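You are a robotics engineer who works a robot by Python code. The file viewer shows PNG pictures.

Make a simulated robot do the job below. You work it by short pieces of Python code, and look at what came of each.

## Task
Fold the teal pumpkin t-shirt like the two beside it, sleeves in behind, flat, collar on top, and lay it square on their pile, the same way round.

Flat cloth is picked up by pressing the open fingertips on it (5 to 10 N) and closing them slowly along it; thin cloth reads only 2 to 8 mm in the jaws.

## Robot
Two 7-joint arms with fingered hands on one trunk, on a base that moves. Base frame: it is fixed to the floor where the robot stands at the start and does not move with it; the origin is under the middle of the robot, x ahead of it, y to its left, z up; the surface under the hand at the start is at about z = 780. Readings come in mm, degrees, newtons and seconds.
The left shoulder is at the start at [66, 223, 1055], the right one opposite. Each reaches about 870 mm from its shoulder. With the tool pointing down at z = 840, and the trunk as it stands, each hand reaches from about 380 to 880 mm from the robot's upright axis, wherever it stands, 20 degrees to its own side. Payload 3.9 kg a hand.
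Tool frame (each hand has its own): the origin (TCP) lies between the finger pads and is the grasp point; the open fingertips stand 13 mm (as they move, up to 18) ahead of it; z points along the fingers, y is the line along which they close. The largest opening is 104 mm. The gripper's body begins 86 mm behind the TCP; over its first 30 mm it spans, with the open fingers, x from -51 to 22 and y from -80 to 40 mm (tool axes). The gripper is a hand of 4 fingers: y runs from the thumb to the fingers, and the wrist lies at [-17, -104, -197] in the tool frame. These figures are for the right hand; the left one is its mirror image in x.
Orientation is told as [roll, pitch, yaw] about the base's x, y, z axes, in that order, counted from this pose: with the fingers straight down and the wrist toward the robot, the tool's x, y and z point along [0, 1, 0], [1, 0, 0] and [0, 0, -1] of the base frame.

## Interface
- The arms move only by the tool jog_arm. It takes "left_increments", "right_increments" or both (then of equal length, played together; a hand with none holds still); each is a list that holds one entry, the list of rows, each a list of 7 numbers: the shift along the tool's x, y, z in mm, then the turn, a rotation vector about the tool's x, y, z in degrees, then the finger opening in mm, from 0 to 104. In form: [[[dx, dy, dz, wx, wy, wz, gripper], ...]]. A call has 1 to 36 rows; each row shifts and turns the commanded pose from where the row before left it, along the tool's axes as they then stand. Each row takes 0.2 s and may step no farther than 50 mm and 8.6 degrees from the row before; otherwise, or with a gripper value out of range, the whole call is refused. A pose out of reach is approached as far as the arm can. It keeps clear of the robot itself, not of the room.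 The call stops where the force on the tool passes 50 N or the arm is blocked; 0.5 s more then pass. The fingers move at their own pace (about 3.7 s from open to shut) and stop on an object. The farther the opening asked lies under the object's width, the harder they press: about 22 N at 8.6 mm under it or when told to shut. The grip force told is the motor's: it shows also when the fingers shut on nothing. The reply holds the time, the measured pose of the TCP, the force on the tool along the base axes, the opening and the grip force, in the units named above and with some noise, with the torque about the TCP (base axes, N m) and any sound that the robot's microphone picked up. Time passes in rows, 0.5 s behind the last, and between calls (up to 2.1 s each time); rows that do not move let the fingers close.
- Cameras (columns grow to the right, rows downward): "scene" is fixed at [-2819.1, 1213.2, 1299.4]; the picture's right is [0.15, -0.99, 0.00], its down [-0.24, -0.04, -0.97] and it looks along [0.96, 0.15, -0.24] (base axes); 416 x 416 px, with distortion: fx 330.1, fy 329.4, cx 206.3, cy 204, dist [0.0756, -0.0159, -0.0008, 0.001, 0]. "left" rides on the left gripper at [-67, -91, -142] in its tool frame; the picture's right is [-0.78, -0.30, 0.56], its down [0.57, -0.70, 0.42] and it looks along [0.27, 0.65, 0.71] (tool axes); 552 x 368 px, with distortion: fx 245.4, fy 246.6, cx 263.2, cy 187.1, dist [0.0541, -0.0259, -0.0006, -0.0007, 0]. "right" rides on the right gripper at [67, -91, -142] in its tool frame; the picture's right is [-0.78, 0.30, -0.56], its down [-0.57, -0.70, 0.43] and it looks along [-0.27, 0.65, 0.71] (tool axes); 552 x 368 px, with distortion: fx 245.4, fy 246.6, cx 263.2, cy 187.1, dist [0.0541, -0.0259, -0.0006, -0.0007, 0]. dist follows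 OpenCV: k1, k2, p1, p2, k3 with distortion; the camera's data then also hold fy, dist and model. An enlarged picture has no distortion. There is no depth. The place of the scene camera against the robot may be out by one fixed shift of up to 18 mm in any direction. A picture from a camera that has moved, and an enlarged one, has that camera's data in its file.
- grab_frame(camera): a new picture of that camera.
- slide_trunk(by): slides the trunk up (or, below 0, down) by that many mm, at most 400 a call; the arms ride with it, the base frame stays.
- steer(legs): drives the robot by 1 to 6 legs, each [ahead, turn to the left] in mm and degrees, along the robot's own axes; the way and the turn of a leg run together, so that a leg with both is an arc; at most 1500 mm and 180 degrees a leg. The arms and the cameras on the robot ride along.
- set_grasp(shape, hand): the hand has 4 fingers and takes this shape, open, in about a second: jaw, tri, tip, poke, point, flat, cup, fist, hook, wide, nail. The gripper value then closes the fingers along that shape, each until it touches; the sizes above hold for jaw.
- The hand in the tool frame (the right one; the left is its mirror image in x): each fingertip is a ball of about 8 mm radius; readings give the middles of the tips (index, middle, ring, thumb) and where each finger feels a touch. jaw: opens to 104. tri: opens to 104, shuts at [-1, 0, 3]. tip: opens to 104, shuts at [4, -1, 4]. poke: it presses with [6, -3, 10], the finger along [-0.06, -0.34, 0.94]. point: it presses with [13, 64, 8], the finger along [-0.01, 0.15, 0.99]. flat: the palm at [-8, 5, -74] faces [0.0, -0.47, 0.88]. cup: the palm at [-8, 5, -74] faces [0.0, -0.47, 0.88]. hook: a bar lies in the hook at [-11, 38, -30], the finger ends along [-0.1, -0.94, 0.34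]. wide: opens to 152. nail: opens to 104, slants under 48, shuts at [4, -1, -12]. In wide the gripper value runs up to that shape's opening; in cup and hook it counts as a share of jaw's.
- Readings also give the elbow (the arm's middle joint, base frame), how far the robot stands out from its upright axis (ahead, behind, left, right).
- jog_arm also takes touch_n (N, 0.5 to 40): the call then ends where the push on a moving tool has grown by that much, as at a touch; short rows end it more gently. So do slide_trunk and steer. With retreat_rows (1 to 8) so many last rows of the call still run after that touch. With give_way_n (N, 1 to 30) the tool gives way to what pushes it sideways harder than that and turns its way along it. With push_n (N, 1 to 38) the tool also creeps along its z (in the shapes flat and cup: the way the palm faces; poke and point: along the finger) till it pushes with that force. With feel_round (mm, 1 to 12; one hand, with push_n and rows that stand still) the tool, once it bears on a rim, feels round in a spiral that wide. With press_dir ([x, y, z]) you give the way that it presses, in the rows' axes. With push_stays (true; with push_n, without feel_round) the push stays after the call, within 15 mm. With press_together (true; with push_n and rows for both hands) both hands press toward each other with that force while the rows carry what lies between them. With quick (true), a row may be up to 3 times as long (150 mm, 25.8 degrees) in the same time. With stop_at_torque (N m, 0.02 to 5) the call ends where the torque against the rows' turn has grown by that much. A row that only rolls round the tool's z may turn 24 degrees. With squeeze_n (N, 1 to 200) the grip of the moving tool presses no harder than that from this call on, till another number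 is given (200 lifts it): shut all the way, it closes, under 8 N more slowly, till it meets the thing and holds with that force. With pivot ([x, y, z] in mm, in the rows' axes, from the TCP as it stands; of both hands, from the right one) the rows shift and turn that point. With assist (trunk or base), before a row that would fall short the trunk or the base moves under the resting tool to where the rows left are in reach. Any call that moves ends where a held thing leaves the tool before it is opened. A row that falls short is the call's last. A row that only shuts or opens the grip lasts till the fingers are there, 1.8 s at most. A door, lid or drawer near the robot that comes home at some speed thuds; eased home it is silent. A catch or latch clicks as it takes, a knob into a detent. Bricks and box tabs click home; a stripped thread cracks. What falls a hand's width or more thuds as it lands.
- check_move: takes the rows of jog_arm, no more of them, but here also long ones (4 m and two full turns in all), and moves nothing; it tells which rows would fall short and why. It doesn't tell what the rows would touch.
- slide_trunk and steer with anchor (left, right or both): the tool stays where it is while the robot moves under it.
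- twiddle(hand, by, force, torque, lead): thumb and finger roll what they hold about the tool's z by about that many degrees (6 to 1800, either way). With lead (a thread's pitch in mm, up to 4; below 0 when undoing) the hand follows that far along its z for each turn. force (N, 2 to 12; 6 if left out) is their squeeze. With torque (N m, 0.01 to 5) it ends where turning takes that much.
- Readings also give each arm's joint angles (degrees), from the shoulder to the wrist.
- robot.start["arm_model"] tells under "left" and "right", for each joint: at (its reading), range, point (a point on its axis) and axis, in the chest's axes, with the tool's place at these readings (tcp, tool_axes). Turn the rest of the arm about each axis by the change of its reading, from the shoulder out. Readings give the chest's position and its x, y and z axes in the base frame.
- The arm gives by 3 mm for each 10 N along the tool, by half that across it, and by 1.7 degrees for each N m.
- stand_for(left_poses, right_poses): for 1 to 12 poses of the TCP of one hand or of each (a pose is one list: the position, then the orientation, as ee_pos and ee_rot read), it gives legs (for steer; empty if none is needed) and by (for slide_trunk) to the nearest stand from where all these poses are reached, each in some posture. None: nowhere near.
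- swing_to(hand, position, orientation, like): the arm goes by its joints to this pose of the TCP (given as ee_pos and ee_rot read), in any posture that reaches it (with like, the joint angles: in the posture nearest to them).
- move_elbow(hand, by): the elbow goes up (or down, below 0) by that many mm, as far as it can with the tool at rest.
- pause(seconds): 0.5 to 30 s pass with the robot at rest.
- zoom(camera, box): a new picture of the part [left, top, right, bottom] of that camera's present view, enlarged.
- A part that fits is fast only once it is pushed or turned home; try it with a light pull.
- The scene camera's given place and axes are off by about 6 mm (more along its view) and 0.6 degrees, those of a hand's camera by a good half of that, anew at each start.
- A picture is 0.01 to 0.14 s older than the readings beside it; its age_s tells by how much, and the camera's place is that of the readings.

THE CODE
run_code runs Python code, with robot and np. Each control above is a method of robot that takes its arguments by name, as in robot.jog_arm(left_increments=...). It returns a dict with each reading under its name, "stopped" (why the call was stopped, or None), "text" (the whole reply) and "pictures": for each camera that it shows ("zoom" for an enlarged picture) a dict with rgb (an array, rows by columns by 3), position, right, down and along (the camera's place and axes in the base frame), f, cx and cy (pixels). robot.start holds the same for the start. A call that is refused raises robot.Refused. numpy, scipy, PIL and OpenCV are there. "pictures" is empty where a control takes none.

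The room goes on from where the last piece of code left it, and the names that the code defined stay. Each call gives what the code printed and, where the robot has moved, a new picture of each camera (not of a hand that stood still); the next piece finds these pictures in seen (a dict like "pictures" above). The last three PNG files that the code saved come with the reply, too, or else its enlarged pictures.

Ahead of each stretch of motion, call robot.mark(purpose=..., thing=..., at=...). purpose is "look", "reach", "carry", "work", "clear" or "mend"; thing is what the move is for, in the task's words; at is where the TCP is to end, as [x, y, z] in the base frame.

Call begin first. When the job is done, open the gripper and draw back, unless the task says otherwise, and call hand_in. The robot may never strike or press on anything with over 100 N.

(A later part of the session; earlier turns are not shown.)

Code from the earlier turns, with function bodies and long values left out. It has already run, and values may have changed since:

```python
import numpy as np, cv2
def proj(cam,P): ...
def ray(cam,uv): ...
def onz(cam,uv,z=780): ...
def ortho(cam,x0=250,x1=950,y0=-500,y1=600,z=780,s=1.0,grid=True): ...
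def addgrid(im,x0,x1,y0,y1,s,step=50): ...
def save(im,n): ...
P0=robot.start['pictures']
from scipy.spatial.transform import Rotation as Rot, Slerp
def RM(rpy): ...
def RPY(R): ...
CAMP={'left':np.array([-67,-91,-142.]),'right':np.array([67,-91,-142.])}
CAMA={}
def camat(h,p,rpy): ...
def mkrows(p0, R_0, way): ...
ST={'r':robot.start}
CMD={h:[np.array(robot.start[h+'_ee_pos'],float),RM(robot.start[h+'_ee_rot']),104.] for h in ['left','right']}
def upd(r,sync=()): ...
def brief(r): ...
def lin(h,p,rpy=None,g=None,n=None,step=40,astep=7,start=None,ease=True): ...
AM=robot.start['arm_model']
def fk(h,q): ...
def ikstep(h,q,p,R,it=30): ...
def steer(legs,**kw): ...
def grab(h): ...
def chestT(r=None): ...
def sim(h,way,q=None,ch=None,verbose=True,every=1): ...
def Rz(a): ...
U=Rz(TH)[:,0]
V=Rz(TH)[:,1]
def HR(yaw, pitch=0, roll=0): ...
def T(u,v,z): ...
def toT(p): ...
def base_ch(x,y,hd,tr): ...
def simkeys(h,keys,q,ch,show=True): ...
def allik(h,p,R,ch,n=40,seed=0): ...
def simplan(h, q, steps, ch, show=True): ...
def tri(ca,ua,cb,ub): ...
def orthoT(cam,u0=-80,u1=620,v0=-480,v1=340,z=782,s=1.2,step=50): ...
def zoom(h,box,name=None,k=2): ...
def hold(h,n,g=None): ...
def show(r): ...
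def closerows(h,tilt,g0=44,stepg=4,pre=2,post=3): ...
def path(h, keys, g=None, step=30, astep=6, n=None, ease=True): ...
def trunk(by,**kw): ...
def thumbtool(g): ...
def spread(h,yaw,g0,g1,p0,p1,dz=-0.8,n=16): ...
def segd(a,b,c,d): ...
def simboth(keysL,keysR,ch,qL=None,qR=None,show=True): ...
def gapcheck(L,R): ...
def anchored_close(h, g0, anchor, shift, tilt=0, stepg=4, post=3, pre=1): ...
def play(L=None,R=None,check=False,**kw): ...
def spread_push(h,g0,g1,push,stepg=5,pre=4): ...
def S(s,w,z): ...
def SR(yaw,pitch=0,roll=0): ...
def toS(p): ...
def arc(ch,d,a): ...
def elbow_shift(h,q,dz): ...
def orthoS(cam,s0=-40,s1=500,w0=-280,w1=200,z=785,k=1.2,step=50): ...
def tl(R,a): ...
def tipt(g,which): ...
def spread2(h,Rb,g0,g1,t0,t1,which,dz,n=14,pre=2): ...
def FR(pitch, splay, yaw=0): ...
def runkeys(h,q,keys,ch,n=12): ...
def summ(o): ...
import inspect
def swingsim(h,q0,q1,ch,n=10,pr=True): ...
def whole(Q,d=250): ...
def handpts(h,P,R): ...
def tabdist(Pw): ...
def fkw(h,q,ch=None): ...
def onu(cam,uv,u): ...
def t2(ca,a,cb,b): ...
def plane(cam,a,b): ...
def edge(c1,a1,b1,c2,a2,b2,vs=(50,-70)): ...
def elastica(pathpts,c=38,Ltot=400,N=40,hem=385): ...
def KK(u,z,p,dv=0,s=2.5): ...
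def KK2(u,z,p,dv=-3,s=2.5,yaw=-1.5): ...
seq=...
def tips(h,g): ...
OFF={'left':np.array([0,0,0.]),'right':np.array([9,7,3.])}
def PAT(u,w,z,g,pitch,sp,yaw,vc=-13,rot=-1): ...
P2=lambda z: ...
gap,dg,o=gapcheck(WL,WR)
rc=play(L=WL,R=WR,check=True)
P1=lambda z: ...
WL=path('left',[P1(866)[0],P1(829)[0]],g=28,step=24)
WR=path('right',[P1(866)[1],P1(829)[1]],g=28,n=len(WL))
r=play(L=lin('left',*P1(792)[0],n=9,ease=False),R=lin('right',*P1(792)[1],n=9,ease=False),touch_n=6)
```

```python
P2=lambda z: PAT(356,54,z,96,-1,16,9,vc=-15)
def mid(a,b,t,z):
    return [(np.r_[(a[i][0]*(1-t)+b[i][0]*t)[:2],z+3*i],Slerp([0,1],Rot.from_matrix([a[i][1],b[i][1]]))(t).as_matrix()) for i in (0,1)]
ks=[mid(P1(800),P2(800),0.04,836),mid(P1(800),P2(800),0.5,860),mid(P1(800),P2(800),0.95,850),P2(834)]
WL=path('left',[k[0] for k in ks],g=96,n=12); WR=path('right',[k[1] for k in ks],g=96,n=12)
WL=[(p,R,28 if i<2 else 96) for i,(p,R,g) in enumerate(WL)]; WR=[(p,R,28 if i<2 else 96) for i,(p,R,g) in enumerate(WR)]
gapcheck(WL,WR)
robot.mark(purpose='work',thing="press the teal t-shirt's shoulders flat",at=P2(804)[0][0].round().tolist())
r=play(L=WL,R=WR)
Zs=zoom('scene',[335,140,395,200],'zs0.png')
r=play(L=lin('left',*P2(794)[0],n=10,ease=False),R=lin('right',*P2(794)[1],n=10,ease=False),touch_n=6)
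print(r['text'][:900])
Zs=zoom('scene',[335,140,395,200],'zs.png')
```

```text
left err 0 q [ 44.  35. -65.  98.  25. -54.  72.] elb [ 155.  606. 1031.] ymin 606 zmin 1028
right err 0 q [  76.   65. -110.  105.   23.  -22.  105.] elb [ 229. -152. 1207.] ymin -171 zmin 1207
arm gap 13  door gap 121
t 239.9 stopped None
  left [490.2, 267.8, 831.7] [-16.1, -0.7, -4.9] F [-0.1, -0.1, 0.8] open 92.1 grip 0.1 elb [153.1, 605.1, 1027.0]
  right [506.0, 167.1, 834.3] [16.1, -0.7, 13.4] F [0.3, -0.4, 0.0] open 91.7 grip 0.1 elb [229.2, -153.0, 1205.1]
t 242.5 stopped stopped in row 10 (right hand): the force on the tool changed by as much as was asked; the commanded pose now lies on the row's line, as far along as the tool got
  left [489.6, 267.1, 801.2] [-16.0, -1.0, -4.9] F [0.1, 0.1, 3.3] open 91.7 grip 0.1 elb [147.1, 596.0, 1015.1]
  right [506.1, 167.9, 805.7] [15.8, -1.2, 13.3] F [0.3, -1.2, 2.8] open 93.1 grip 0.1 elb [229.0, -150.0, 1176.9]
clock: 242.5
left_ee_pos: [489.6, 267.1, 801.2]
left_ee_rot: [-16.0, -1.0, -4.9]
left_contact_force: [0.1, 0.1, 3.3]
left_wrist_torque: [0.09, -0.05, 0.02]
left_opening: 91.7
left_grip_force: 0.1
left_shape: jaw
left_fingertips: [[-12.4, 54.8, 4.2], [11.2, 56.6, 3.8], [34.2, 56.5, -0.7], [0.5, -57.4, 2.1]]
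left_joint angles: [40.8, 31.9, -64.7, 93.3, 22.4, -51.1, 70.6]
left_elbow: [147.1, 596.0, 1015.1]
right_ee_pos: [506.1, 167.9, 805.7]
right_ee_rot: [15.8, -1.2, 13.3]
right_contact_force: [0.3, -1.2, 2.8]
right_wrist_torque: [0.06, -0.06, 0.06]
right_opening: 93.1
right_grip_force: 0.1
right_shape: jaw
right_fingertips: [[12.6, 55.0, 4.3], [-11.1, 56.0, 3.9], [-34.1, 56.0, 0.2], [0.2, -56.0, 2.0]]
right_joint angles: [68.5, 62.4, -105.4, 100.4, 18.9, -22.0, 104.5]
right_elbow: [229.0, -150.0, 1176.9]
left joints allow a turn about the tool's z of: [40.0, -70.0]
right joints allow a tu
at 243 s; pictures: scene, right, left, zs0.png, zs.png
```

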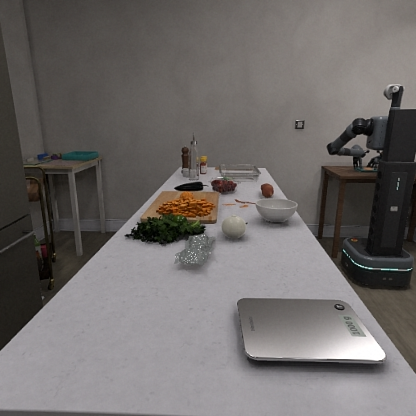

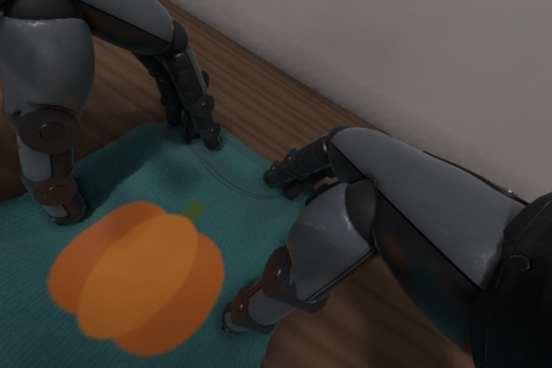

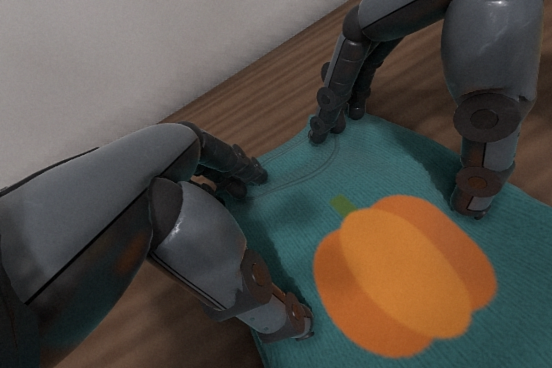

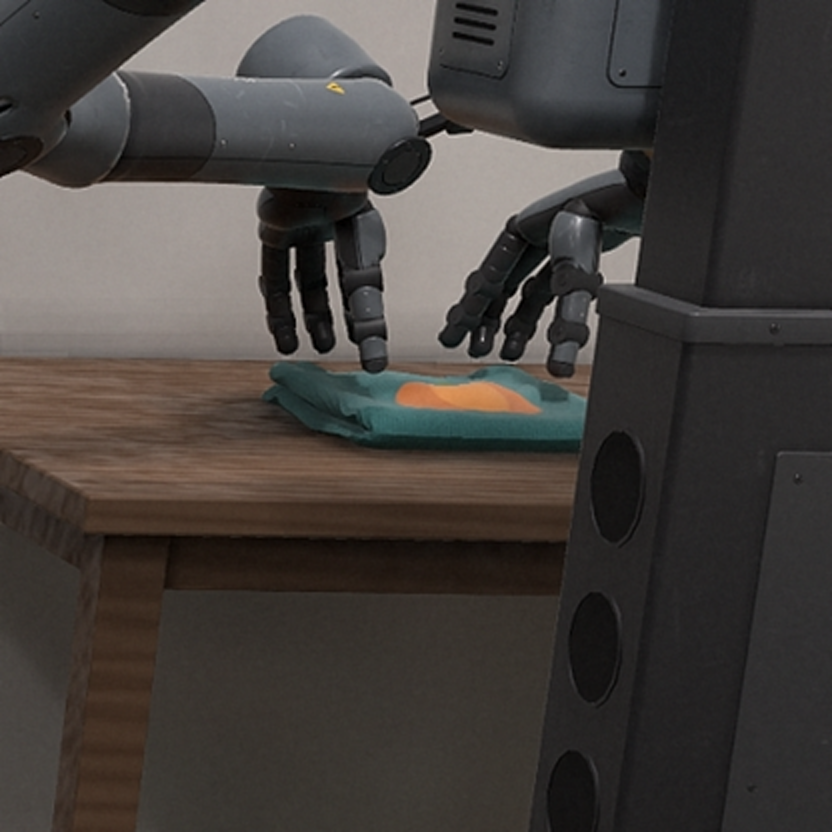

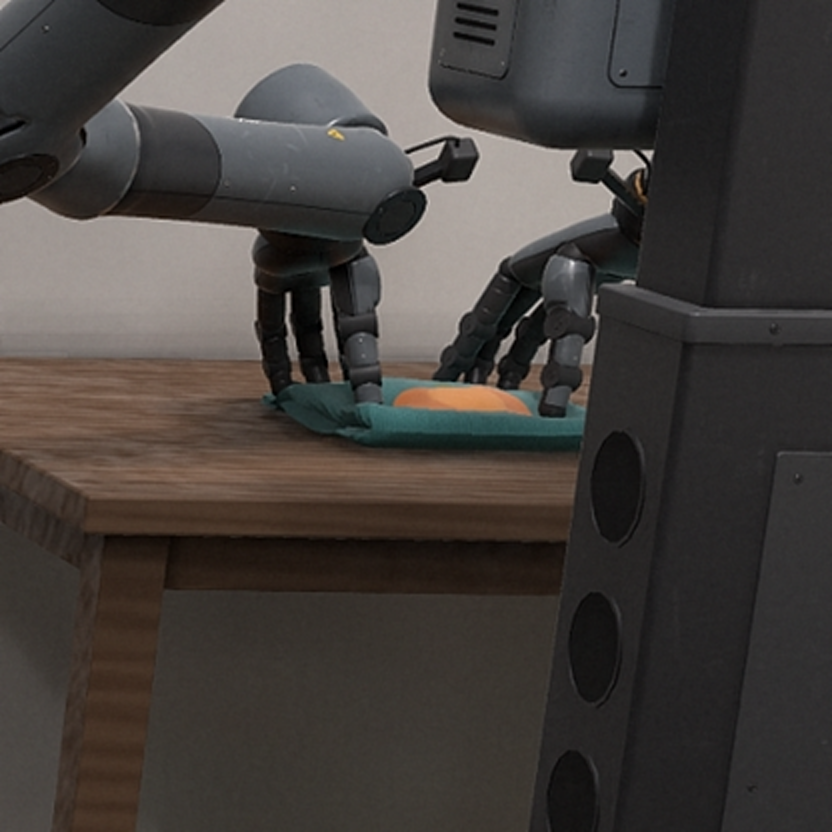

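```python
robot.mark(purpose='carry',thing="folded teal t-shirt, slid to the table edge",at=(CMD['right'][0]-215*U).round().tolist())
r=steer([[-215,0]])
for h in CMD: print(h,toT(CMD[h][0]).round())
cL=grab('left'); cR=grab('right')
a=orthoT(cL,-90,230,-160,140,800,1.8,step=20); b=orthoT(cR,-90,230,-160,140,803,1.8,step=20)
save(np.hstack([a,b]),'ab.png'); Zs=zoom('scene',[345,140,405,200],'zs.png')
```

```text
t 252.3 stopped None
  left [275.4, 248.8, 801.0] [-16.0, -0.9, -4.9] F [0.9, -0.2, 3.8] open 88.8 grip 0.2 elb [-67.9, 577.0, 1015.1]
  right [291.7, 148.8, 805.4] [15.8, -1.2, 13.5] F [0.6, -0.1, 3.4] open 89.1 grip 0.1 elb [14.7, -169.0, 1177.2]
  base [-313.9, 223.9, 5.5] [680.0, 240.0, 400.0, 500.0]
left [ 85.  41. 801.]
right [ 92. -60. 805.]
at 254 s; pictures: scene, right, left, ab.png, zs.png
```

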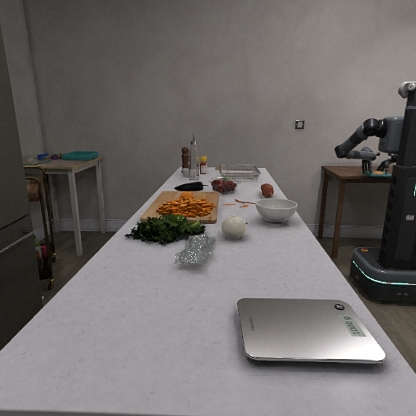

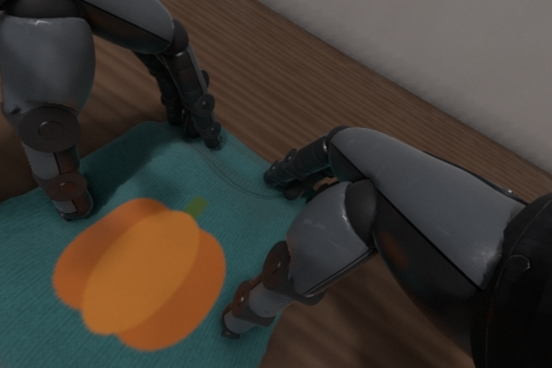

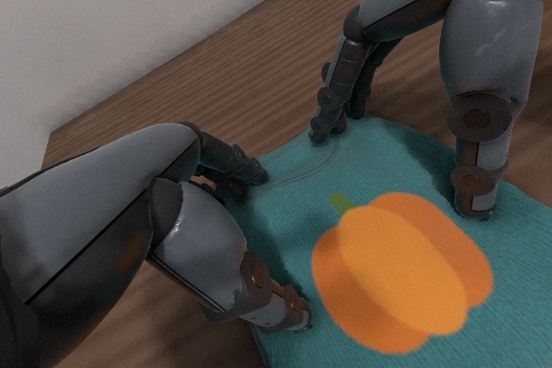

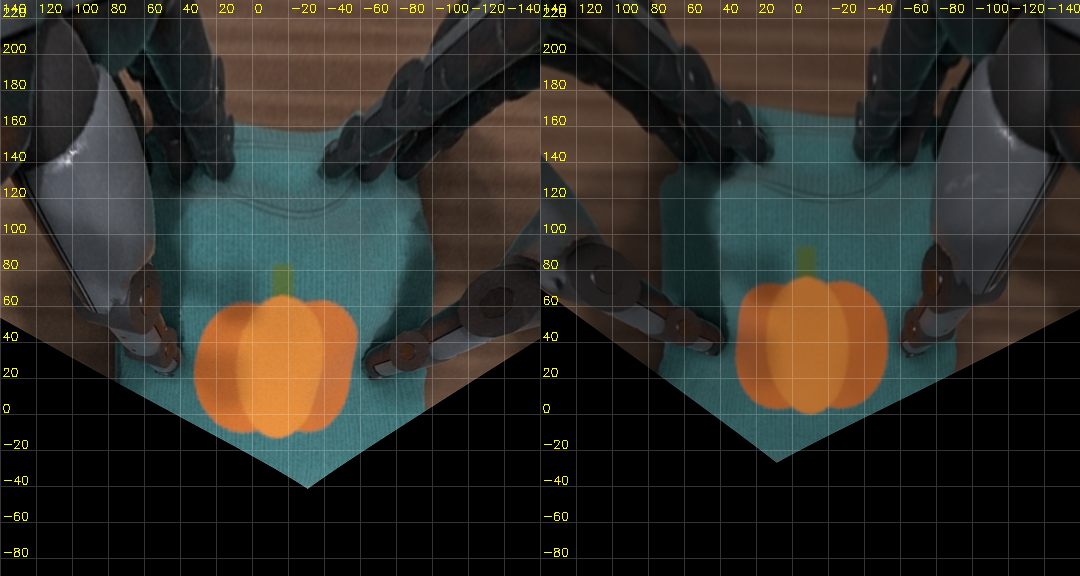

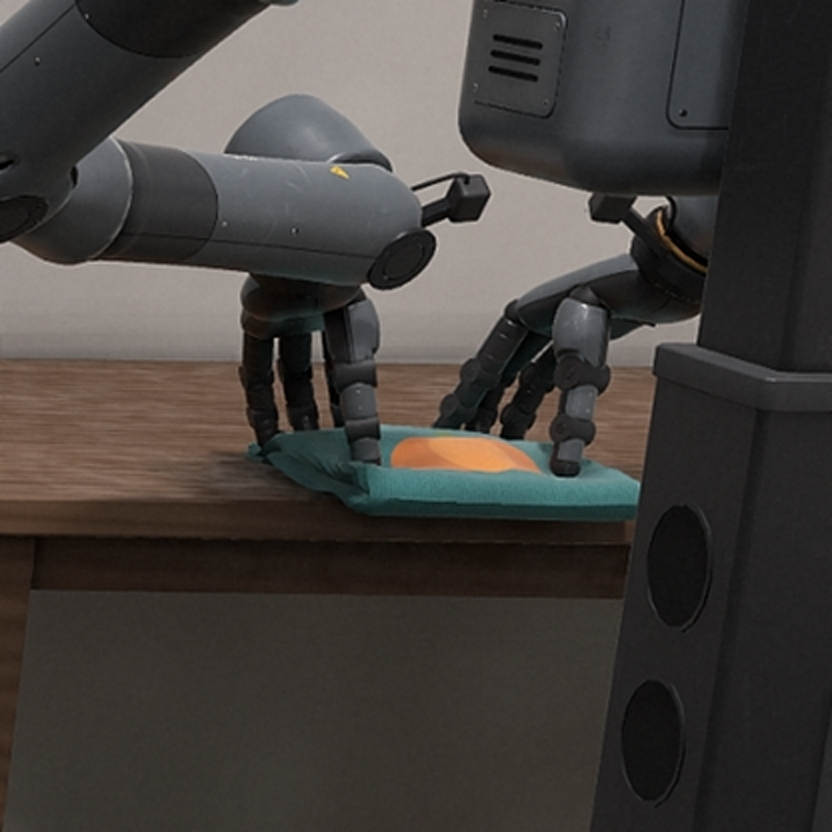

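```python
ch=chestT(); qr=np.array(ST['r']['right_joint angles']); ql=np.array(ST['r']['left_joint angles'])
def doorgap(o):
    dd=1e9
    for a in o:
        pts=a[2]
        for A_,B_,rad in ((pts[1],pts[3],75),(pts[3],pts[5],60)):
            dd=min(dd,segd(A_,B_,np.array([0,-322,1025.]),np.array([120,-318,1025.]))-rad-10)
            for P in A_+(B_-A_)*np.linspace(0,1,8)[:,None]:
                d=(P[1]-(-360-0.095*(227-P[0]))) if P[0]<227 else min(np.hypot(P[0]-227,P[1]+360),P[1]-(-470+0.095*(P[0]-330)))
                dd=min(dd,d-rad)
    return dd
PV=-440
for s in (10,0,-10):
    k1=[(T(60,-50,860),FR(-8,14,6)),(T(-60,-25,860),FR(-40,(s+14)/2)),(T(-95,-8,790),FR(-74,s)),(T(-8,-8,788),FR(-75,s))]
    q,o=runkeys('right',qr,k1,ch,n=8); print('s',s,'grasp',summ(o),q.round(),'door %.0f'%doorgap(o))
    q2,o=runkeys('right',q,[(T(25,-8,860),FR(-50,s)),(T(100,-8,960),FR(-28,s)),(T(130,-8,1035),FR(-20,s))],ch,n=8); print('   lift',summ(o),q2.round(),'door %.0f'%doorgap(o))
    for leg in ((100,-25),(160,-25),(100,-35),(160,-35),(60,-40)):
        ch2=arc(ch,*leg)
        q3,o=runkeys('right',q2,[(T(205,PV,1030),FR(-22,s)),(T(160,PV,975),FR(-28,s)),(T(85,PV,900),FR(-50,s)),(T(48,PV,850),FR(-75,s)),(T(-30,PV,840),FR(-75,s))],ch2,n=8)
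        print('      ',leg,toT(o[0][2][5]).round(),summ(o),q3.round(),'door %.0f'%doorgap(o))
```

```text
s 10 grasp err 0 j1 28 j2min 36 j4 72..125 j6 -100..-23 j7 105..150 elb y -219..-108 z 982 [  33.   36. -100.   72.  -80.  -93.  150.] door 58
   lift err 0 j1 34 j2min 38 j4 76..120 j6 -90..-57 j7 96..148 elb y -186..-117 z 995 [ 72.  66. -80. 119.  24. -57.  96.] door 70
       (100, -25) [ -31. -289. 1177.] err 0 j1 53 j2min 54 j4 76..117 j6 -52..92 j7 -4..94 elb y -296..-268 z 1106 [  53.   62. -121.   85.   87.   92.   -4.] door -49
       (160, -25) [  22. -301. 1177.] err 0 j1 -13 j2min 39 j4 77..118 j6 -52..60 j7 24..94 elb y -320..-194 z 962 [-13.  43. -25.  83.  15.  60.  24.] door -47
       (100, -35) [ -90. -351. 1177.] err 0 j1 53 j2min 42 j4 68..116 j6 -52..82 j7 -2..93 elb y -311..-256 z 1077 [  53.   52. -112.   79.   81.   82.   -2.] door -49
       (160, -35) [ -39. -367. 1177.] err 0 j1 64 j2min 45 j4 82..117 j6 -52..97 j7 -8..94 elb y -325..-262 z 1121 [  64.   52. -135.   89.   90.   97.   -8.] door -52
       (60, -40) [-157. -366. 1177.] err 1624 j1 32 j2min -21 j4 2..117 j6 -115..115 j7 -172..93 elb y -306..180 z 959 [  55.   21.   41.    2.  -79.   85. -172.] door -161
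s 0 grasp err 0 j1 29 j2min 31 j4 71..126 j6 -107..-23 j7 105..141 elb y -214..-86 z 972 [  34.   31. -102.   71.  -72. -100.  141.] door 61
   lift err 0 j1 35 j2min 33 j4 76..119 j6 -98..-71 j7 87..139 elb y -164..-95 z 987 [ 68.  59. -73. 118.  24. -71.  87.] door 85
       (100, -25) [ -20. -257. 1183.] err 0 j1 -9 j2min 20 j4 69..116 j6 -66..51 j7 26..84 elb y -299..-117 z 922 [ -9.  23. -10.  78.  -5.  51.  28.] door -15
       (160, -25) [  33. -269. 1183.] err 0 j1 -19 j2min 17 j4 78..117 j6 -67..55 j7 32..85 elb y -319..-94 z 917 [-19.  20.  -4.  83. -13.  55.  33.] door -18
       (100, -35) [ -74. -321. 1183.] err 0 j1 1 j2min 19 j4 63..115 j6 -66..49 j7 22..84 elb y -302..-137 z 927 [  1.  25. -25.  74.   2.  49.  23.] door -14
       (160, -35) [ -23. -337. 1183.] err 0 j1 -9 j2min 18 j4 74..116 j6 -67..51 j7 27..84 elb y -319..-117 z 918 [ -9.  23. -18.  81.  -8.  51.  28.] door -20
       (60, -40) [-139. -337. 1183.] err 0 j1 16 j2min 16 j4 47..114 j6 -66..51 j7 -1..84 elb y -298..-150 z 943 [ 16.  25. -40.  64.  16.  49.  16.] door -12
s -10 grasp err 0 j1 30 j2min 26 j4 69..126 j6 -115..-23 j7 105..134 elb y -209..-61 z 962 [  35.   26. -104.   69.  -64. -106.  134.] door 67
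   lift err 0 j1 36 j2min 28 j4 73..116 j6 -105..-83 j7 77..132 elb y -137..-70 z 978 [ 64.  50. -68. 114.  20. -85.  77.] door 105
       (100, -25) [  -6. -225. 1183.] err 0 j1 -10 j2min 2 j4 71..113 j6 -80..51 j7 28..75 elb y -293..-33 z 905 [-10.   3.   7.  79. -28.  51.  31.] door 6
       (160, -25) [  46. -237. 1183.] err 0 j1 -19 j2min -1 j4 79..114 j6 -80..55 j7 33..76 elb y -315..-12 z 905 [-19.   1.  10.  85. -34.  55.  36.] door 1
       (100, -35) [ -56. -292. 1183.] err 0 j1 -4 j2min 2 j4 64..112 j6 -80..48 j7 23..75 elb y -286..-51 z 906 [ -4.   5.  -6.  74. -24.  48.  27.] door 10
       (160, -35) [  -5. -308. 1183.] err 0 j1 -13 j2min 0 j4 75..113 j6 -80..51 j7 28..75 elb y -311..-33 z 905 [-13.   4.  -3.  82. -30.  51.  31.] door -2
       (60, -40) [-118. -309. 1183.] err 0 j1 8 j2min 1 j4 49..110 j6 -79..46 j7 16..75 elb y -283..-71 z 913 [  8.   6. -15.  64. -15.  46.  21.] door 21
at 254 s; pictures: none, as the robot has not moved
```

```python
def marg(h,o):
    Q=np.array([a[0] for a in o]); rg=np.array(AM[h]['range']); return np.minimum(Q-rg[:,0],rg[:,1]-Q).min()
def j6min(o): return min(abs(a[0][5]) for a in o)
def jstep(o):
    Q=np.array([a[0] for a in o]); return np.abs(np.diff(Q,axis=0)).max()
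def ride(h,q,ch,leg,n=5):
    out=[]
    for t in np.linspace(0,1,n+1)[1:]:
        c,A=arc(ch,leg[0]*t,leg[1]*t); out.append((q,0,fk(h,q)[2]@A.T+c))
    return out
def carry(h,q,s,leg,pg=-66,pc=-35,v0=-10,PV=-442,ch=ch):
    q2,o1=runkeys(h,q,[(T(20,v0,860),FR((pg+pc)/2,s)),(T(85,v0,960),FR(pc,s)),(T(110,v0,1035),FR(pc,s))],ch,n=5)
    o2=ride(h,q2,ch,leg); ch2=arc(ch,*leg)
    q3,o3=runkeys(h,q2,[(T(195,PV,1030),FR(pc,s))],ch2,n=12)
    q4,o4=runkeys(h,q3,[(T(155,PV,975),FR(pc,s)),(T(85,PV,900),FR((pg+pc)/2,s)),(T(48,PV,850),FR(pg,s)),(T(-20,PV,840),FR(pg,s))],ch2,n=4)
    o=o1+o2+o3+o4
    return o,q3,q4
import time; t0=time.time()
for s in (-25,-40,-55):
    k1=[(T(55,35,860),FR(-8,-18,-6)),(T(-60,25,860),FR(-38,(s-18)/2)),(T(-85,-13-60*np.sin(np.radians(s)),795),FR(-66,s)),(T(-15,-13,785),FR(-66,s))]
    q,o=runkeys('left',ql,k1,ch,n=6); print('LEFT s',s,summ(o),q.round(),'marg %.0f'%marg('left',o))
    for leg in ((140,-35),(200,-35),(120,-45),(180,-45),(140,-55)):
        o,q3,q4=carry('left',q,s,leg,v0=-13); c2,A2=arc(ch,*leg); E=np.array([A2.T@(a[2][3]-c2) for a in o[-16:]])
        print('   ',leg,'err %.0f marg %.0f j6min %.0f'%(max(a[1] for a in o),marg('left',o),j6min(o)),q3.round(),q4.round(),'elb rel',E[-1].round())
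print(time.time()-t0)
```

```text
LEFT s -25 err 0 j1 10 j2min 20 j4 67..114 j6 -68..-52 j7 72..151 elb y 528..600 z 935 [  21.   20.  -76.   67. -102.  -64.  151.] marg 21
    (140, -35) err 117 marg 0 j6min 43 [ 54.   4. -50.  67. -29. -75. 101.] [ 41. -23. -88.  15. -56. -91. 140.] elb rel [ 218.   66. -201.]
    (200, -35) err 72 marg 0 j6min 43 [ 49.   3. -53.  77. -32. -83.  99.] [ 38. -23. -98.  19. -50. -97. 138.] elb rel [ 204.   70. -212.]
    (120, -45) err 0 marg 14 j6min 43 [ 46.  17. -43.  78. -29. -77.  98.] [ 38.  -9. -76.  34. -64. -94. 134.] elb rel [ 238.  130. -224.]
    (180, -45) err 0 marg 13 j6min 43 [ 41.  17. -46.  89. -32. -85.  96.] [  33.  -10.  -80.   41.  -65. -100.  130.] elb rel [ 220.  132. -236.]
    (140, -55) err 0 marg 15 j6min 43 [ 34.  29. -36.  94. -29. -83.  96.] [  29.    5.  -70.   54.  -69. -100.  127.] elb rel [ 223.  208. -250.]
LEFT s -40 err 4 j1 4 j2min 24 j4 65..113 j6 -60..-39 j7 72..172 elb y 547..610 z 945 [  26.   24.  -77.   65. -113.  -60.  172.] marg 0
    (140, -35) err 0 marg 2 j6min 29 [ 55.  18. -61.  76. -24. -66. 120.] [ 42. -14. -94.  30. -60. -86. 148.] elb rel [ 237.  105. -213.]
    (200, -35) err 0 marg 2 j6min 29 [ 51.  18. -63.  87. -27. -74. 118.] [ 39. -14. -97.  37. -60. -93. 143.] elb rel [ 224.  107. -222.]
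    (120, -45) err 0 marg 2 j6min 29 [ 48.  33. -56.  86. -23. -68. 120.] [ 39.   3. -86.  47. -63. -90. 143.] elb rel [ 256.  187. -227.]
    (180, -45) err 0 marg 2 j6min 29 [ 44.  33. -57.  97. -26. -76. 118.] [ 36.   2. -89.  53. -64. -97. 139.] elb rel [ 242.  185. -236.]
    (140, -55) err 0 marg 2 j6min 29 [ 36.  48. -50. 102. -23. -74. 121.] [ 32.  16. -80.  63. -66. -97. 138.] elb rel [ 237.  259. -239.]
LEFT s -55 err 101 j1 -5 j2min 22 j4 56..113 j6 -84..-22 j7 72..172 elb y 526..633 z 934 [  49.   22. -113.   56.  -90.  -79.  172.] marg 0
    (140, -35) err 92 marg 0 j6min 14 [ 57.  27. -70.  78. -32. -54. 144.] [ 44.  -5. -97.  37. -68. -82. 161.] elb rel [ 258.  145. -215.]
    (200, -35) err 92 marg 0 j6min 14 [ 54.  28. -72.  89. -32. -64. 141.] [  41.   -6. -100.   44.  -67.  -88.  155.] elb rel [ 247.  146. -223.]
    (120, -45) err 92 marg 0 j6min 14 [ 50.  43. -66.  87. -31. -56. 146.] [ 40.  10. -90.  51. -70. -85. 157.] elb rel [ 267.  223. -221.]
    (180, -45) err 92 marg 0 j6min 14 [ 47.  45. -67.  98. -32. -65. 143.] [ 38.   9. -93.  57. -70. -91. 151.] elb rel [ 255.  222. -230.]
    (140, -55) err 92 marg 0 j6min 14 [ 40.  60. -61. 102. -30. -63. 148.] [ 34.  23. -85.  65. -71. -92. 152.] elb rel [ 244.  294. -226.]
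0.7854418754577637
at 254 s; pictures: none, as the robot has not moved
```

```python
t0=time.time()
for s in (10,0,-12,-25):
    k1=[(T(60,-50,860),FR(-8,14,6)),(T(-60,-25,860),FR(-38,(s+14)/2)),(T(-90,-8,795),FR(-66,s)),(T(-8,-8,788),FR(-66,s))]
    q0,o=runkeys('right',qr,k1[:3],ch,n=6)
    for dz in (0,-50,-90):
        q=elbow_shift('right',q0,dz) if dz else q0
        q,o=runkeys('right',q,k1[3:],ch,n=4); print('RIGHT s',s,'dz',dz,q.round(),'marg %.0f'%marg('right',o),o[-1][2][3].round())
        for leg in ((110,-15),(170,-15),(90,-28)):
            o,q3,q4=carry('right',q,s,leg,v0=-8)
            print('   ',leg,'err %.0f marg %.0f j6min %.0f step %.0f door %.0f'%(max(a[1] for a in o),marg('right',o),j6min(o),jstep(o),doorgap(o)),q3.round(),q4.round())
print(time.time()-t0)
```

```text
RIGHT s 10 dz 0 [  34.   41. -100.   82.  -74.  -87.  146.] marg 22 [ -51. -128. 1004.]
    (110, -15) err 0 marg 21 j6min 3 step 10 door -40 [ 34.  77. -46.  83. -27.  12. 116.] [-17.  25.   6.  79. -22.  54.  51.]
    (170, -15) err 0 marg 20 j6min 2 step 16 door -38 [ 12.  79. -23.  93. -43.  14. 127.] [-24.  18.  15.  83. -32.  60.  57.]
    (90, -28) err 0 marg 21 j6min 1 step 12 door -42 [ 65.  58. -77.  71.  -5.  10. 100.] [ -1.  32. -18.  74.  -9.  47.  43.]
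RIGHT s 10 dz -50 [  -1.   32.  -50.   82. -116.  -55.  149.] marg 23 [-199. -122.  937.]
    (110, -15) err 0 marg 24 j6min 3 step 18 door -47 [ 29.  76. -33.  99.  73. -15.  15.] [-14.  65. -34.  92.  47.  56.  10.]
    (170, -15) err 0 marg 21 j6min 1 step 18 door -47 [ 11.  83. -21. 111.  64. -10.  25.] [-27.  63. -25.  96.  39.  58.  13.]
    (90, -28) err 0 marg 24 j6min 1 step 18 door -47 [ 53.  53. -48.  83.  76. -20.   5.] [ 21.  63. -68.  87.  59.  55.   5.]
RIGHT s 10 dz -90 [  -8.   25.  -39.   83. -130.  -48.  154.] marg 18 [-236. -100.  926.]
    (110, -15) err 83 marg 0 j6min 2 step 28 door -26 [  29.   18.   32.   79. -123.   64.  135.] [  1.  -4.  51.  73. -75.  78.  71.]
    (170, -15) err 83 marg 0 j6min 2 step 28 door -26 [  20.   17.   34.   91. -121.   69.  139.] [ -6.  -6.  51.  79. -72.  82.  73.]
    (90, -28) err 83 marg 0 j6min 2 step 28 door -26 [  44.   10.   21.   62. -126.   57.  131.] [ 10.  -6.  38.  65. -79.  74.  68.]
RIGHT s 0 dz 0 [  36.   36. -103.   82.  -65.  -95.  137.] marg 14 [ -44. -106.  996.]
    (110, -15) err 0 marg 21 j6min 1 step 14 door -14 [ 42.  84. -59.  92. -18.  -3. 108.] [-18.  12.  14.  84. -33.  49.  49.]
    (170, -15) err 0 marg 19 j6min 0 step 18 door -13 [ 22.  91. -40. 100. -42.  -1. 131.] [-25.   6.  21.  88. -41.  56.  54.]
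    (90, -28) err 0 marg 21 j6min 0 step 14 door -15 [ 67.  60. -79.  80.   4.  -5.  87.] [ -6.  19.  -6.  78. -24.  41.  41.]
RIGHT s 0 dz -50 [   1.   28.  -54.   81. -107.  -63.  135.] marg 37 [-196. -103.  929.]
    (110, -15) err 0 marg 26 j6min 4 step 13 door -12 [ 19.  53. -11. 102.  45. -35.  13.] [-23.  51. -18.  97.  39.  44.   3.]
    (170, -15) err 0 marg 22 j6min 2 step 13 door -12 [  6.  56.  -3. 114.  44. -36.  15.] [-33.  54. -17. 102.  39.  50.   2.]
    (90, -28) err 0 marg 27 j6min 0 step 13 door -12 [ 42.  39. -30.  87.  44. -33.  10.] [ -0.  47. -35.  91.  38.  38.   3.]
RIGHT s 0 dz -90 [  -3.   25.  -47.   81. -114.  -58.  137.] marg 35 [-217.  -92.  923.]
    (110, -15) err 0 marg 27 j6min 1 step 17 door -9 [ 19.  41.  -2. 102.  44. -44.   2.] [-19.  63. -29.  99.  56.  51.  -6.]
    (170, -15) err 0 marg 22 j6min 10 step 21 door -9 [  8.  42.   4. 115.  45. -46.   3.] [-29.  66. -27. 104.  55.  57.  -7.]
    (90, -28) err 0 marg 28 j6min 4 step 17 door -10 [ 39.  30. -20.  86.  42. -40.   0.] [  6.  56. -46.  93.  55.  43.  -7.]
RIGHT s -12 dz 0 [  38.   29. -106.   79.  -55. -105.  129.] marg 3 [-36. -73. 987.]
    (110, -15) err 1 marg 0 j6min 19 step 21 door 2 [ 48.  85. -67. 100. -10. -21.  95.] [ -11.   69.  -37.   86. -111.  -59.  172.]
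    (170, -15) err 0 marg 3 j6min 22 step 13 door -9 [ 41.  96. -64. 111. -21. -22. 108.] [ -2.  82. -63.  91. -98. -77. 169.]
    (90, -28) err 0 marg 12 j6min 2 step 20 door 12 [ 64.  59. -75.  86.   2. -22.  78.] [ -6.  -4.  12.  80. -51.  44.  43.]
RIGHT s -12 dz -50 [  6.  24. -62.  77. -96. -76. 122.] marg 34 [-172.  -79.  923.]
    (110, -15) err 0 marg 29 j6min 3 step 10 door 28 [ 18.  46. -11. 105.  21. -41.  19.] [-26.  22.  -2.  97.   7.  33.  10.]
    (170, -15) err 0 marg 23 j6min 1 step 10 door 26 [  6.  48.  -5. 117.  21. -42.  20.] [-36.  25.  -2. 103.  11.  38.   8.]
    (90, -28) err 0 marg 33 j6min 2 step 10 door 28 [ 39.  33. -28.  88.  20. -38.  18.] [-10.  20. -14.  89.   1.  29.  12.]
RIGHT s -12 dz -90 [   1.   21.  -55.   77. -103.  -71.  123.] marg 40 [-196.  -70.  917.]
    (110, -15) err 0 marg 26 j6min 0 step 11 door 28 [ 18.  34.  -4. 105.  22. -46.   6.] [-27.  30.  -7. 100.  24.  33.  -2.]
    (170, -15) err 0 marg 23 j6min 3 step 11 door 28 [  8.  35.   1. 117.  23. -49.   6.] [-37.  35.  -7. 106.  28.  39.  -4.]
    (90, -28) err 0 marg 26 j6min 1 step 11 door 28 [ 37.  24. -20.  88.  19. -42.   7.] [ -9.  26. -18.  92.  16.  28.   1.]
RIGHT s -25 dz 0 [  30.   22.  -93.   71.  -61. -106.  117.] marg 2 [-70. -46. 954.]
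    (110, -15) err 0 marg 10 j6min 32 step 18 door 19 [ 33.  73. -47. 104.  -5. -40.  68.] [ -15.   62.  -33.   89. -105.  -60.  153.]
    (170, -15) err 0 marg 10 j6min 39 step 16 door 4 [ 22.  83. -41. 116. -10. -41.  76.] [ -22.   68.  -35.   94. -103.  -68.  154.]
    (90, -28) err 0 marg 10 j6min 23 step 21 door 29 [ 53.  49. -59.  88.  -3. -39.  59.] [   6.   51.  -43.   82. -110.  -50.  151.]
RIGHT s -25 dz -50 [  6.  15. -59.  69. -97. -84. 113.] marg 27 [-177.  -34.  912.]
    (110, -15) err 0 marg 22 j6min 2 step 11 door 72 [ 18.  29.  -7. 104.  -0. -47.  11.] [-24.   0.   9.  97. -15.  32.  10.]
    (170, -15) err 0 marg 23 j6min 3 step 11 door 72 [  8.  31.  -4. 117.   1. -50.  11.] [-34.   3.   6. 103.  -9.  35.   7.]
    (90, -28) err 0 marg 17 j6min 3 step 10 door 72 [ 36.  19. -21.  87.  -3. -43.  13.] [-11.  -3.   1.  87. -26.  31.  12.]
RIGHT s -25 dz -90 [  6.  15. -59.  69. -97. -84. 113.] marg 27 [-177.  -34.  912.]
    (110, -15) err 0 marg 22 j6min 2 step 11 door 72 [ 18.  29.  -7. 104.  -0. -47.  11.] [-24.   0.   9.  97. -15.  32.  10.]
    (170, -15) err 0 marg 23 j6min 3 step 11 door 72 [  8.  31.  -4. 117.   1. -50.  11.] [-34.   3.   6. 103.  -9.  35.   7.]
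    (90, -28) err 0 marg 17 j6min 3 step 10 door 72 [ 36.  19. -21.  87.  -3. -43.  13.] [-11.  -3.   1.  87. -26.  31.  12.]
1.8416748046875
at 254 s; pictures: none, as the robot has not moved
```

```python
def pathfrom(h,start,keys,**kw):
    sv=CMD[h]; CMD[h]=list(start)
    try: return path(h,keys,**kw)
    finally: CMD[h]=sv
def fullR(s,mid_,leg,pg=-68,pc=-35,verbose=False):
    k0=(CMD['right'][0]+[0,0,45],CMD['right'][1])
    W=path('right',[k0,(T(*mid_[:3]),FR(mid_[3],mid_[4])),(T(-92,-8+55*np.sin(np.radians(-s)),792),FR(pg,s))],g=62,step=28,astep=6)
    o0=sim('right',W,q=qr,ch=ch,verbose=False)
    q,o1=runkeys('right',o0[-1][0],[(T(-8,-8,788),FR(pg,s))],ch,n=4)
    o,q3,q4=carry('right',q,s,leg,pg=pg,pc=pc,v0=-8)
    al=o0+o1+o; Q=np.array([a[0] for a in al]); c2,A2=arc(ch,*leg); E=A2.T@(o[-1][2][3]-c2)
    res=dict(err=max(a[1] for a in al),marg=marg('right',al),step0=jstep(o0),step=jstep(o),door=doorgap(o0[::2]+o[::2]+o[-1:]),trav=np.abs(np.diff(Q,axis=0)).sum(),q=q,q3=q3,q4=q4,E=E,n=len(W))
    return res
rng=np.random.default_rng(1); out=[]; t0=time.time()
while time.time()-t0<25:
    s=rng.choice([-16,-20,-25,-30]); mid_=(rng.uniform(-80,0),rng.uniform(-60,30),rng.uniform(850,900),rng.uniform(-60,-25),rng.uniform(-25,25)); leg=[(110,-15),(130,-20),(100,-25),(160,-10)][rng.integers(4)]
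    r_=fullR(s,mid_,leg)
    if r_['err']<2: out.append((min(r_['door'],75)+min(r_['marg'],22)-0.03*r_['trav']-1.0*max(r_['step0'],r_['step']),s,np.round(mid_),leg,r_))
out.sort(key=lambda x:-x[0]); print(len(out))
for sc,s,m,leg,r_ in out[:10]: print(round(sc),s,m,leg,{k:np.round(v).tolist() for k,v in r_.items()})
```

```text
268
-9 -16 [-25. -45. 851. -58.  23.] (100, -25) {'err': 0.0, 'marg': 18.0, 'step0': 14.0, 'step': 11.0, 'door': 25.0, 'trav': 1257.0, 'q': [15.0, 25.0, -75.0, 73.0, -84.0, -89.0, 121.0], 'q3': [38.0, 46.0, -36.0, 94.0, 11.0, -36.0, 36.0], 'q4': [-13.0, 4.0, 3.0, 86.0, -27.0, 37.0, 25.0], 'E': [30.0, -242.0, -287.0], 'n': 21}
-13 -20 [-46. -33. 863. -52.  24.] (110, -15) {'err': 0.0, 'marg': 14.0, 'step0': 14.0, 'step': 13.0, 'door': 26.0, 'trav': 1303.0, 'q': [18.0, 23.0, -78.0, 71.0, -80.0, -94.0, 118.0], 'q3': [21.0, 58.0, -25.0, 104.0, 5.0, -39.0, 43.0], 'q4': [-19.0, -6.0, 20.0, 90.0, -36.0, 42.0, 29.0], 'E': [4.0, -201.0, -283.0], 'n': 21}
-18 -16 [-68. -41. 875. -54.  21.] (100, -25) {'err': 0.0, 'marg': 14.0, 'step0': 13.0, 'step': 13.0, 'door': 20.0, 'trav': 1282.0, 'q': [20.0, 26.0, -82.0, 73.0, -78.0, -94.0, 121.0], 'q3': [42.0, 52.0, -44.0, 94.0, 9.0, -34.0, 46.0], 'q4': [-12.0, -1.0, 8.0, 85.0, -37.0, 40.0, 31.0], 'E': [38.0, -221.0, -289.0], 'n': 20}
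-19 -30 [-11.  17. 894. -53.  24.] (100, -25) {'err': 0.0, 'marg': 4.0, 'step0': 11.0, 'step': 23.0, 'door': 38.0, 'trav': 1284.0, 'q': [22.0, 17.0, -81.0, 64.0, -73.0, -103.0, 113.0], 'q3': [40.0, 44.0, -42.0, 93.0, -9.0, -45.0, 45.0], 'q4': [-4.0, 46.0, -32.0, 84.0, -116.0, -51.0, 148.0], 'E': [75.0, -420.0, -213.0], 'n': 23}
-19 -16 [-66. -43. 877. -44.  23.] (110, -15) {'err': 0.0, 'marg': 13.0, 'step0': 15.0, 'step': 15.0, 'door': 22.0, 'trav': 1313.0, 'q': [21.0, 26.0, -83.0, 73.0, -77.0, -94.0, 121.0], 'q3': [25.0, 67.0, -32.0, 104.0, 7.0, -33.0, 54.0], 'q4': [-19.0, -3.0, 19.0, 89.0, -36.0, 43.0, 34.0], 'E': [1.0, -218.0, -283.0], 'n': 19}
-20 -20 [-75.  -6. 863. -53.  22.] (100, -25) {'err': 0.0, 'marg': 10.0, 'step0': 13.0, 'step': 16.0, 'door': 25.0, 'trav': 1300.0, 'q': [21.0, 23.0, -82.0, 71.0, -75.0, -97.0, 119.0], 'q3': [41.0, 50.0, -44.0, 94.0, 4.0, -37.0, 47.0], 'q4': [-10.0, -10.0, 15.0, 84.0, -46.0, 43.0, 31.0], 'E': [47.0, -182.0, -287.0], 'n': 21}
-20 -16 [-25. -13. 865. -46.  22.] (100, -25) {'err': 0.0, 'marg': 11.0, 'step0': 13.0, 'step': 14.0, 'door': 20.0, 'trav': 1264.0, 'q': [23.0, 26.0, -85.0, 73.0, -75.0, -96.0, 122.0], 'q3': [44.0, 54.0, -48.0, 94.0, 8.0, -33.0, 51.0], 'q4': [-11.0, -3.0, 11.0, 84.0, -40.0, 41.0, 33.0], 'E': [41.0, -212.0, -289.0], 'n': 19}
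-20 -16 [-45. -16. 899. -45.  25.] (100, -25) {'err': 0.0, 'marg': 12.0, 'step0': 13.0, 'step': 14.0, 'door': 20.0, 'trav': 1280.0, 'q': [22.0, 26.0, -84.0, 73.0, -75.0, -95.0, 122.0], 'q3': [43.0, 54.0, -47.0, 94.0, 8.0, -33.0, 50.0], 'q4': [-11.0, -3.0, 10.0, 84.0, -40.0, 41.0, 33.0], 'E': [41.0, -214.0, -289.0], 'n': 20}
-21 -30 [-28. -23. 887. -41.  24.] (100, -25) {'err': 0.0, 'marg': 2.0, 'step0': 13.0, 'step': 21.0, 'door': 36.0, 'trav': 1264.0, 'q': [23.0, 17.0, -83.0, 64.0, -70.0, -105.0, 113.0], 'q3': [41.0, 46.0, -45.0, 93.0, -8.0, -45.0, 48.0], 'q4': [-3.0, 48.0, -35.0, 84.0, -113.0, -53.0, 147.0], 'E': [81.0, -426.0, -208.0], 'n': 22}
-22 -16 [-12.   1. 856. -53.  20.] (100, -25) {'err': 0.0, 'marg': 11.0, 'step0': 12.0, 'step': 14.0, 'door': 20.0, 'trav': 1257.0, 'q': [23.0, 26.0, -86.0, 73.0, -74.0, -96.0, 122.0], 'q3': [44.0, 55.0, -49.0, 94.0, 8.0, -33.0, 52.0], 'q4': [-11.0, -4.0, 11.0, 84.0, -41.0, 42.0, 34.0], 'E': [42.0, -210.0, -289.0], 'n': 20}
at 254 s; pictures: none, as the robot has not moved
```

```python
SL=-28; LEG=(150,-46); ch2=arc(ch,*LEG)
k1=[(T(55,35,860),FR(-8,-18,-6)),(T(-60,25,860),FR(-38,(SL-18)/2)),(T(-85,15,795),FR(-68,SL)),(T(-15,-13,785),FR(-68,SL))]
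qg,og=runkeys('left',ql,k1,ch,n=5)
oL,q3,q4=carry('left',qg,SL,LEG,v0=-13,pg=-68); print(summ(og),summ(oL),marg('left',og+oL),q3.round(),q4.round(),toT(ch2[0]).round())
def caps(h,q):   # capsules in chest frame
    p,R,pts,_=fk(h,q); cam=p+R@CAMP[h]
    return [(pts[1],pts[3],65),(pts[3],pts[5],55),(pts[5],p+R@[0,-10,-80],50),(p+R@[0,0,-80],p,40),(cam,cam,28)]
def samp(C):
    return np.vstack([np.c_[a+(b-a)*np.linspace(0,1,6)[:,None],np.full(6,r)] for a,b,r in C])
Lall=np.vstack([samp(caps('left',a[0])) for a in (og[10::3]+oL[::3]+oL[-1:])])
Lfin=samp(caps('left',oL[-5][0])); 
pile=np.array([T(25,-353,820),T(25,-537,820),T(240,-353,812),T(240,-537,812),T(130,-353,815),T(130,-537,815),T(240,-445,812)])
c2,A2=ch2; pile_c=(pile-c2)@A2
rides=[arc(ch,LEG[0]*t,LEG[1]*t) for t in (0.4,0.7,1)]
def doorpts(P):  # P: n x 4 in base frame
    d=np.where(P[:,0]<227,P[:,1]-(-360-0.095*(227-P[:,0])),np.minimum(np.hypot(P[:,0]-227,P[:,1]+360),P[:,1]-(-470+0.095*(P[:,0]-330))))
    hd=np.sqrt((P[:,0]-np.clip(P[:,0],0,120))**2+(P[:,1]+320)**2+(P[:,2]-1025)**2)-10
    return (np.minimum(d,hd)-P[:,3]-8).min()
def evalR(q):
    S=samp(caps('right',q)); 
    dg=min(doorpts(np.c_[S[:,:3]@A.T+c,S[:,3]]) for c,A in rides)
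    ag=(np.linalg.norm(S[3:,None,:3]-Lall[None,:,:3],axis=2)-S[3:,None,3]-Lall[None,:,3]).min()
    body=(np.sqrt(np.maximum(S[4:,0]-150,0)**2+np.maximum(np.abs(S[4:,1])-130,0)**2)-S[4:,3]).min()
    p,R,_,_=fk('right',q); cam={k:v for k,v in P0['right'].items() if k!='rgb'}; cam['position']=p+R@CAMP['right']; cam['right'],cam['down'],cam['along']=[R@a for a in CAMA['right']]
    uv=np.nan_to_num(proj(cam,pile_c),nan=9999)
    out=np.maximum.reduce([25-uv[:,0],25-uv[:,1],uv[:,1]-345,uv[:,0]-525,np.minimum(uv[:,0]-215,uv[:,1]-110)]).max()
    occ=[]
    for P in pile_c:
        d=P-cam['position']; t=np.clip((Lfin[:,:3]-cam['position'])@d/(d@d),0,1); occ.append((np.linalg.norm(cam['position']+t[:,None]*d-Lfin[:,:3],axis=1)-Lfin[:,3]).min())
    dv=pile_c.mean(0)-cam['position']; el=np.degrees(np.arcsin(-dv[2]/np.linalg.norm(dv)))
    return dg,ag,body,out,min(occ),el,np.linalg.norm(dv),S[:,2].min()+c2[2]
rg=np.array(AM['right']['range'])
def cost(q):
    dg,ag,body,out,occ,el,dist,zm=evalR(q); m=np.minimum(q-rg[:,0],rg[:,1]-q).min()
    return 3*max(0,90-dg)+3*max(0,60-ag)+3*max(0,20-body)+min(max(0,out),400)+2*max(0,-occ)+3*max(0,55-el)+5*max(0,12-m)+0.25*np.abs(q-qr).sum()+2*max(0,900-zm)
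t0=time.time(); best=[]; rng=np.random.default_rng(0)
while time.time()-t0<28:
    q=np.clip(qr+rng.normal(0,35,7),rg[:,0],rg[:,1]); f=cost(q); sg=15
    for it in range(1500):
        q2=np.clip(q+rng.normal(0,sg,7)*(rng.random(7)<0.6),rg[:,0],rg[:,1]); f2=cost(q2)
        if f2<f: q,f=q2,f2
        if it%250==249: sg*=0.6
    best.append((f,q))
best.sort(key=lambda x:x[0])
for f,q in best[:8]:
    p,R=fkw('right',q,ch2); print(round(f),q.round(),np.round(evalR(q)),'tcp',toT(p).round(),RPY(R).round(),'cam',toT(p+R@CAMP['right']).round())
```

```text
err 0 j1 9 j2min 20 j4 65..114 j6 -67..-51 j7 72..157 elb y 529..601 z 936 err 0 j1 18 j2min -6 j4 41..107 j6 -97..-39 j7 86..154 elb y 142..561 z 939 15.372392873611744 [ 42.  20. -45.  87. -30. -79. 100.] [ 34.  -6. -78.  41. -67. -97. 133.] [-374.   15. 1195.]
50 [ 139.   63. -117.   95.  -25.   47.  104.] [  91.   65.  133.   -0.   11.   60.  631. 1230.] tcp [   6. -344. 1266.] [-29.   4.  60.] cam [-147. -338. 1363.]
52 [ 137.   61. -106.  115.   93.  -70.  103.] [  94.   60.  126.   -0.   20.   70.  608. 1229.] tcp [  -3. -415. 1240.] [ 11.  -2. -61.] cam [  -6. -311. 1388.]
55 [130.  51. -95. 105.  92. -82. 104.] [  94.   61.  112.   -2.   23.   72.  604. 1227.] tcp [  28. -400. 1244.] [  7.  -2. -65.] cam [  42. -294. 1390.]
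56 [136.  63. -96. 124.  84. -66.  89.] [ 9.100e+01  6.100e+01  1.120e+02 -1.000e+00  2.400e+01  6.200e+01
  6.430e+02  1.229e+03] tcp [   2. -339. 1261.] [  3. -13. -35.] cam [ -51. -216. 1383.]
71 [135.  63. -82. 101. 129. -52. 151.] [9.400e+01 2.530e+02 1.310e+02 1.000e+00 1.700e+01 7.500e+01 7.880e+02
 1.229e+03] tcp [  58. -267. 1447.] [ 77.  57. -57.] cam [ -35. -353. 1576.]
72 [  94.   21.  -53.  100.   50. -103.   47.] [  91.   61.  122.   -0.   20.   57.  609. 1216.] tcp [  89. -277. 1228.] [-21.  -5.  -9.] cam [  19. -143. 1328.]
84 [ 98.   2. -48.  87.  59. -85. 159.] [ 171.   72.   90.    4.   22.   61.  698. 1217.] tcp [ 192.  -67. 1264.] [ 55.  40. -66.] cam [ 126. -110. 1427.]
87 [ 68. 124. -33. 119. -14.  53. 104.] [  91.  214.  140.   -0.    3.   48.  810. 1207.] tcp [-213. -372. 1375.] [-38. -17.  50.] cam [-388. -349. 1416.]
at 254 s; pictures: none, as the robot has not moved
```

```python
qo=best[1][1]; po,Ro=fkw('right',qo,ch); po=po+[0,0,25]; print(toT(po).round(),RPY(Ro).round())
pR,RR,_=CMD['right']; pL,RL,_=CMD['left']
def sl(a,b,t): return Slerp([0,1],Rot.from_matrix([a,b]))(t).as_matrix()
PREL=(T(-92,8,790),FR(-68,SL))
WL=path('left',[(pL+[0,0,42]+4*V,RL),(T(10,60,885),FR(-22,-22,-4)),(T(-85,42,850),FR(-52,-26)),PREL],g=62,n=24)
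WR=path('right',[(pR+[0,0,60]-4*V,RR),(T(85,-70,1030),sl(RR,Ro,0.3)),(T(70,-10,1190),sl(RR,Ro,0.75)),(po,Ro)],g=50,n=24)
WL=[(p,R,90 if i<3 else g) for i,(p,R,g) in enumerate(WL)]; WR=[(p,R,90 if i<3 else g) for i,(p,R,g) in enumerate(WR)]
gap,dg,o=gapcheck(WL,WR); print(summ(o['left']));print(summ(o['right']))
qo2=o['right'][-1][0]; print(np.round(evalR(qo2)))
print([ (toT(p+R@[0,-55,11])[[0,2]].round().tolist()) for p,R,g in WL[::2]])
rc=play(L=WL,R=WR,check=True)
```

```text
[  58.   40. 1265.] [ 11.  -2. -15.]
left err 0 q [   8.   26.  -70.   78. -117.  -63.  153.] elb [-224.  557.  927.] ymin 557 zmin 927
right err 0 q [133.  62. -98. 112.  93. -76. 101.] elb [ -35.  -91. 1428.] ymin -190 zmin 1188
arm gap 26  door gap 124
err 0 j1 -1 j2min 26 j4 78..120 j6 -63..-41 j7 70..153 elb y 557..627 z 927
err 0 j1 71 j2min 62 j4 102..126 j6 -76..-22 j7 90..104 elb y -190..-91 z 1188
[8.500e+01 8.500e+01 1.330e+02 1.000e+00 2.000e+01 7.100e+01 6.320e+02
 1.228e+03]
[[31.0, 801.0], [31.0, 826.0], [23.0, 844.0], [4.0, 854.0], [-23.0, 856.0], [-52.0, 852.0], [-77.0, 844.0], [-96.0, 831.0], [-108.0, 812.0], [-112.0, 790.0], [-110.0, 766.0], [-106.0, 744.0]]
every row is in reach
left fingertips at the last pose, as now bent (base frame): [[123.0, 188.0, 841.0], [131.0, 209.0, 838.0], [137.0, 231.0, 835.0], [86.0, 194.0, 741.0]]
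right fingertips at the last pose, as now bent (base frame): [[307.0, 243.0, 1265.0], [302.0, 221.0, 1261.0], [296.0, 198.0, 1259.0], [195.0, 261.0, 1260.0]]
at 256 s; pictures: scene
```

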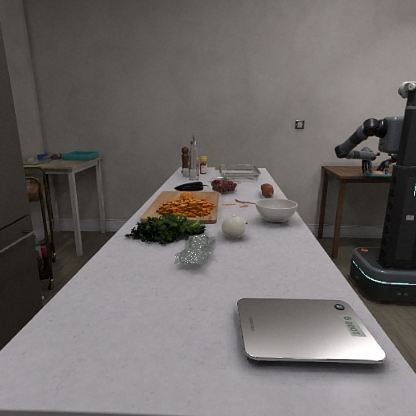

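```python
robot.mark(purpose='reach',thing="folded teal t-shirt's fold",at=PREL[0].round().tolist())
r=play(L=WL,R=WR); print(r['left_joint angles'],r['right_joint angles'],r['chest position'],r['stands out'])
cL=grab('left'); cR=grab('right')
b=orthoT(cR,-120,330,-580,140,803,1.4,step=50); save(b,'b.png')
```

```text
t 262.8 stopped None
  left [103.4, 197.9, 790.3] [-27.3, -67.9, 4.6] F [0.1, -0.1, 0.8] open 62.0 grip 0.1 elb [-220.2, 558.0, 928.8]
  right [250.6, 245.4, 1264.4] [11.6, -2.3, -15.4] F [0.0, -0.7, -0.5] open 49.8 grip 0.1 elb [-32.0, -93.0, 1426.9]
[8.8, 26.0, -71.4, 78.0, -115.8, -63.4, 152.2] [132.6, 61.8, -97.3, 112.1, 92.2, -75.7, 100.9] [-317.1, 224.3, 1195.8] [630.0, 240.0, 400.0, 410.0]
at 263 s; pictures: scene, right, left, b.png
```

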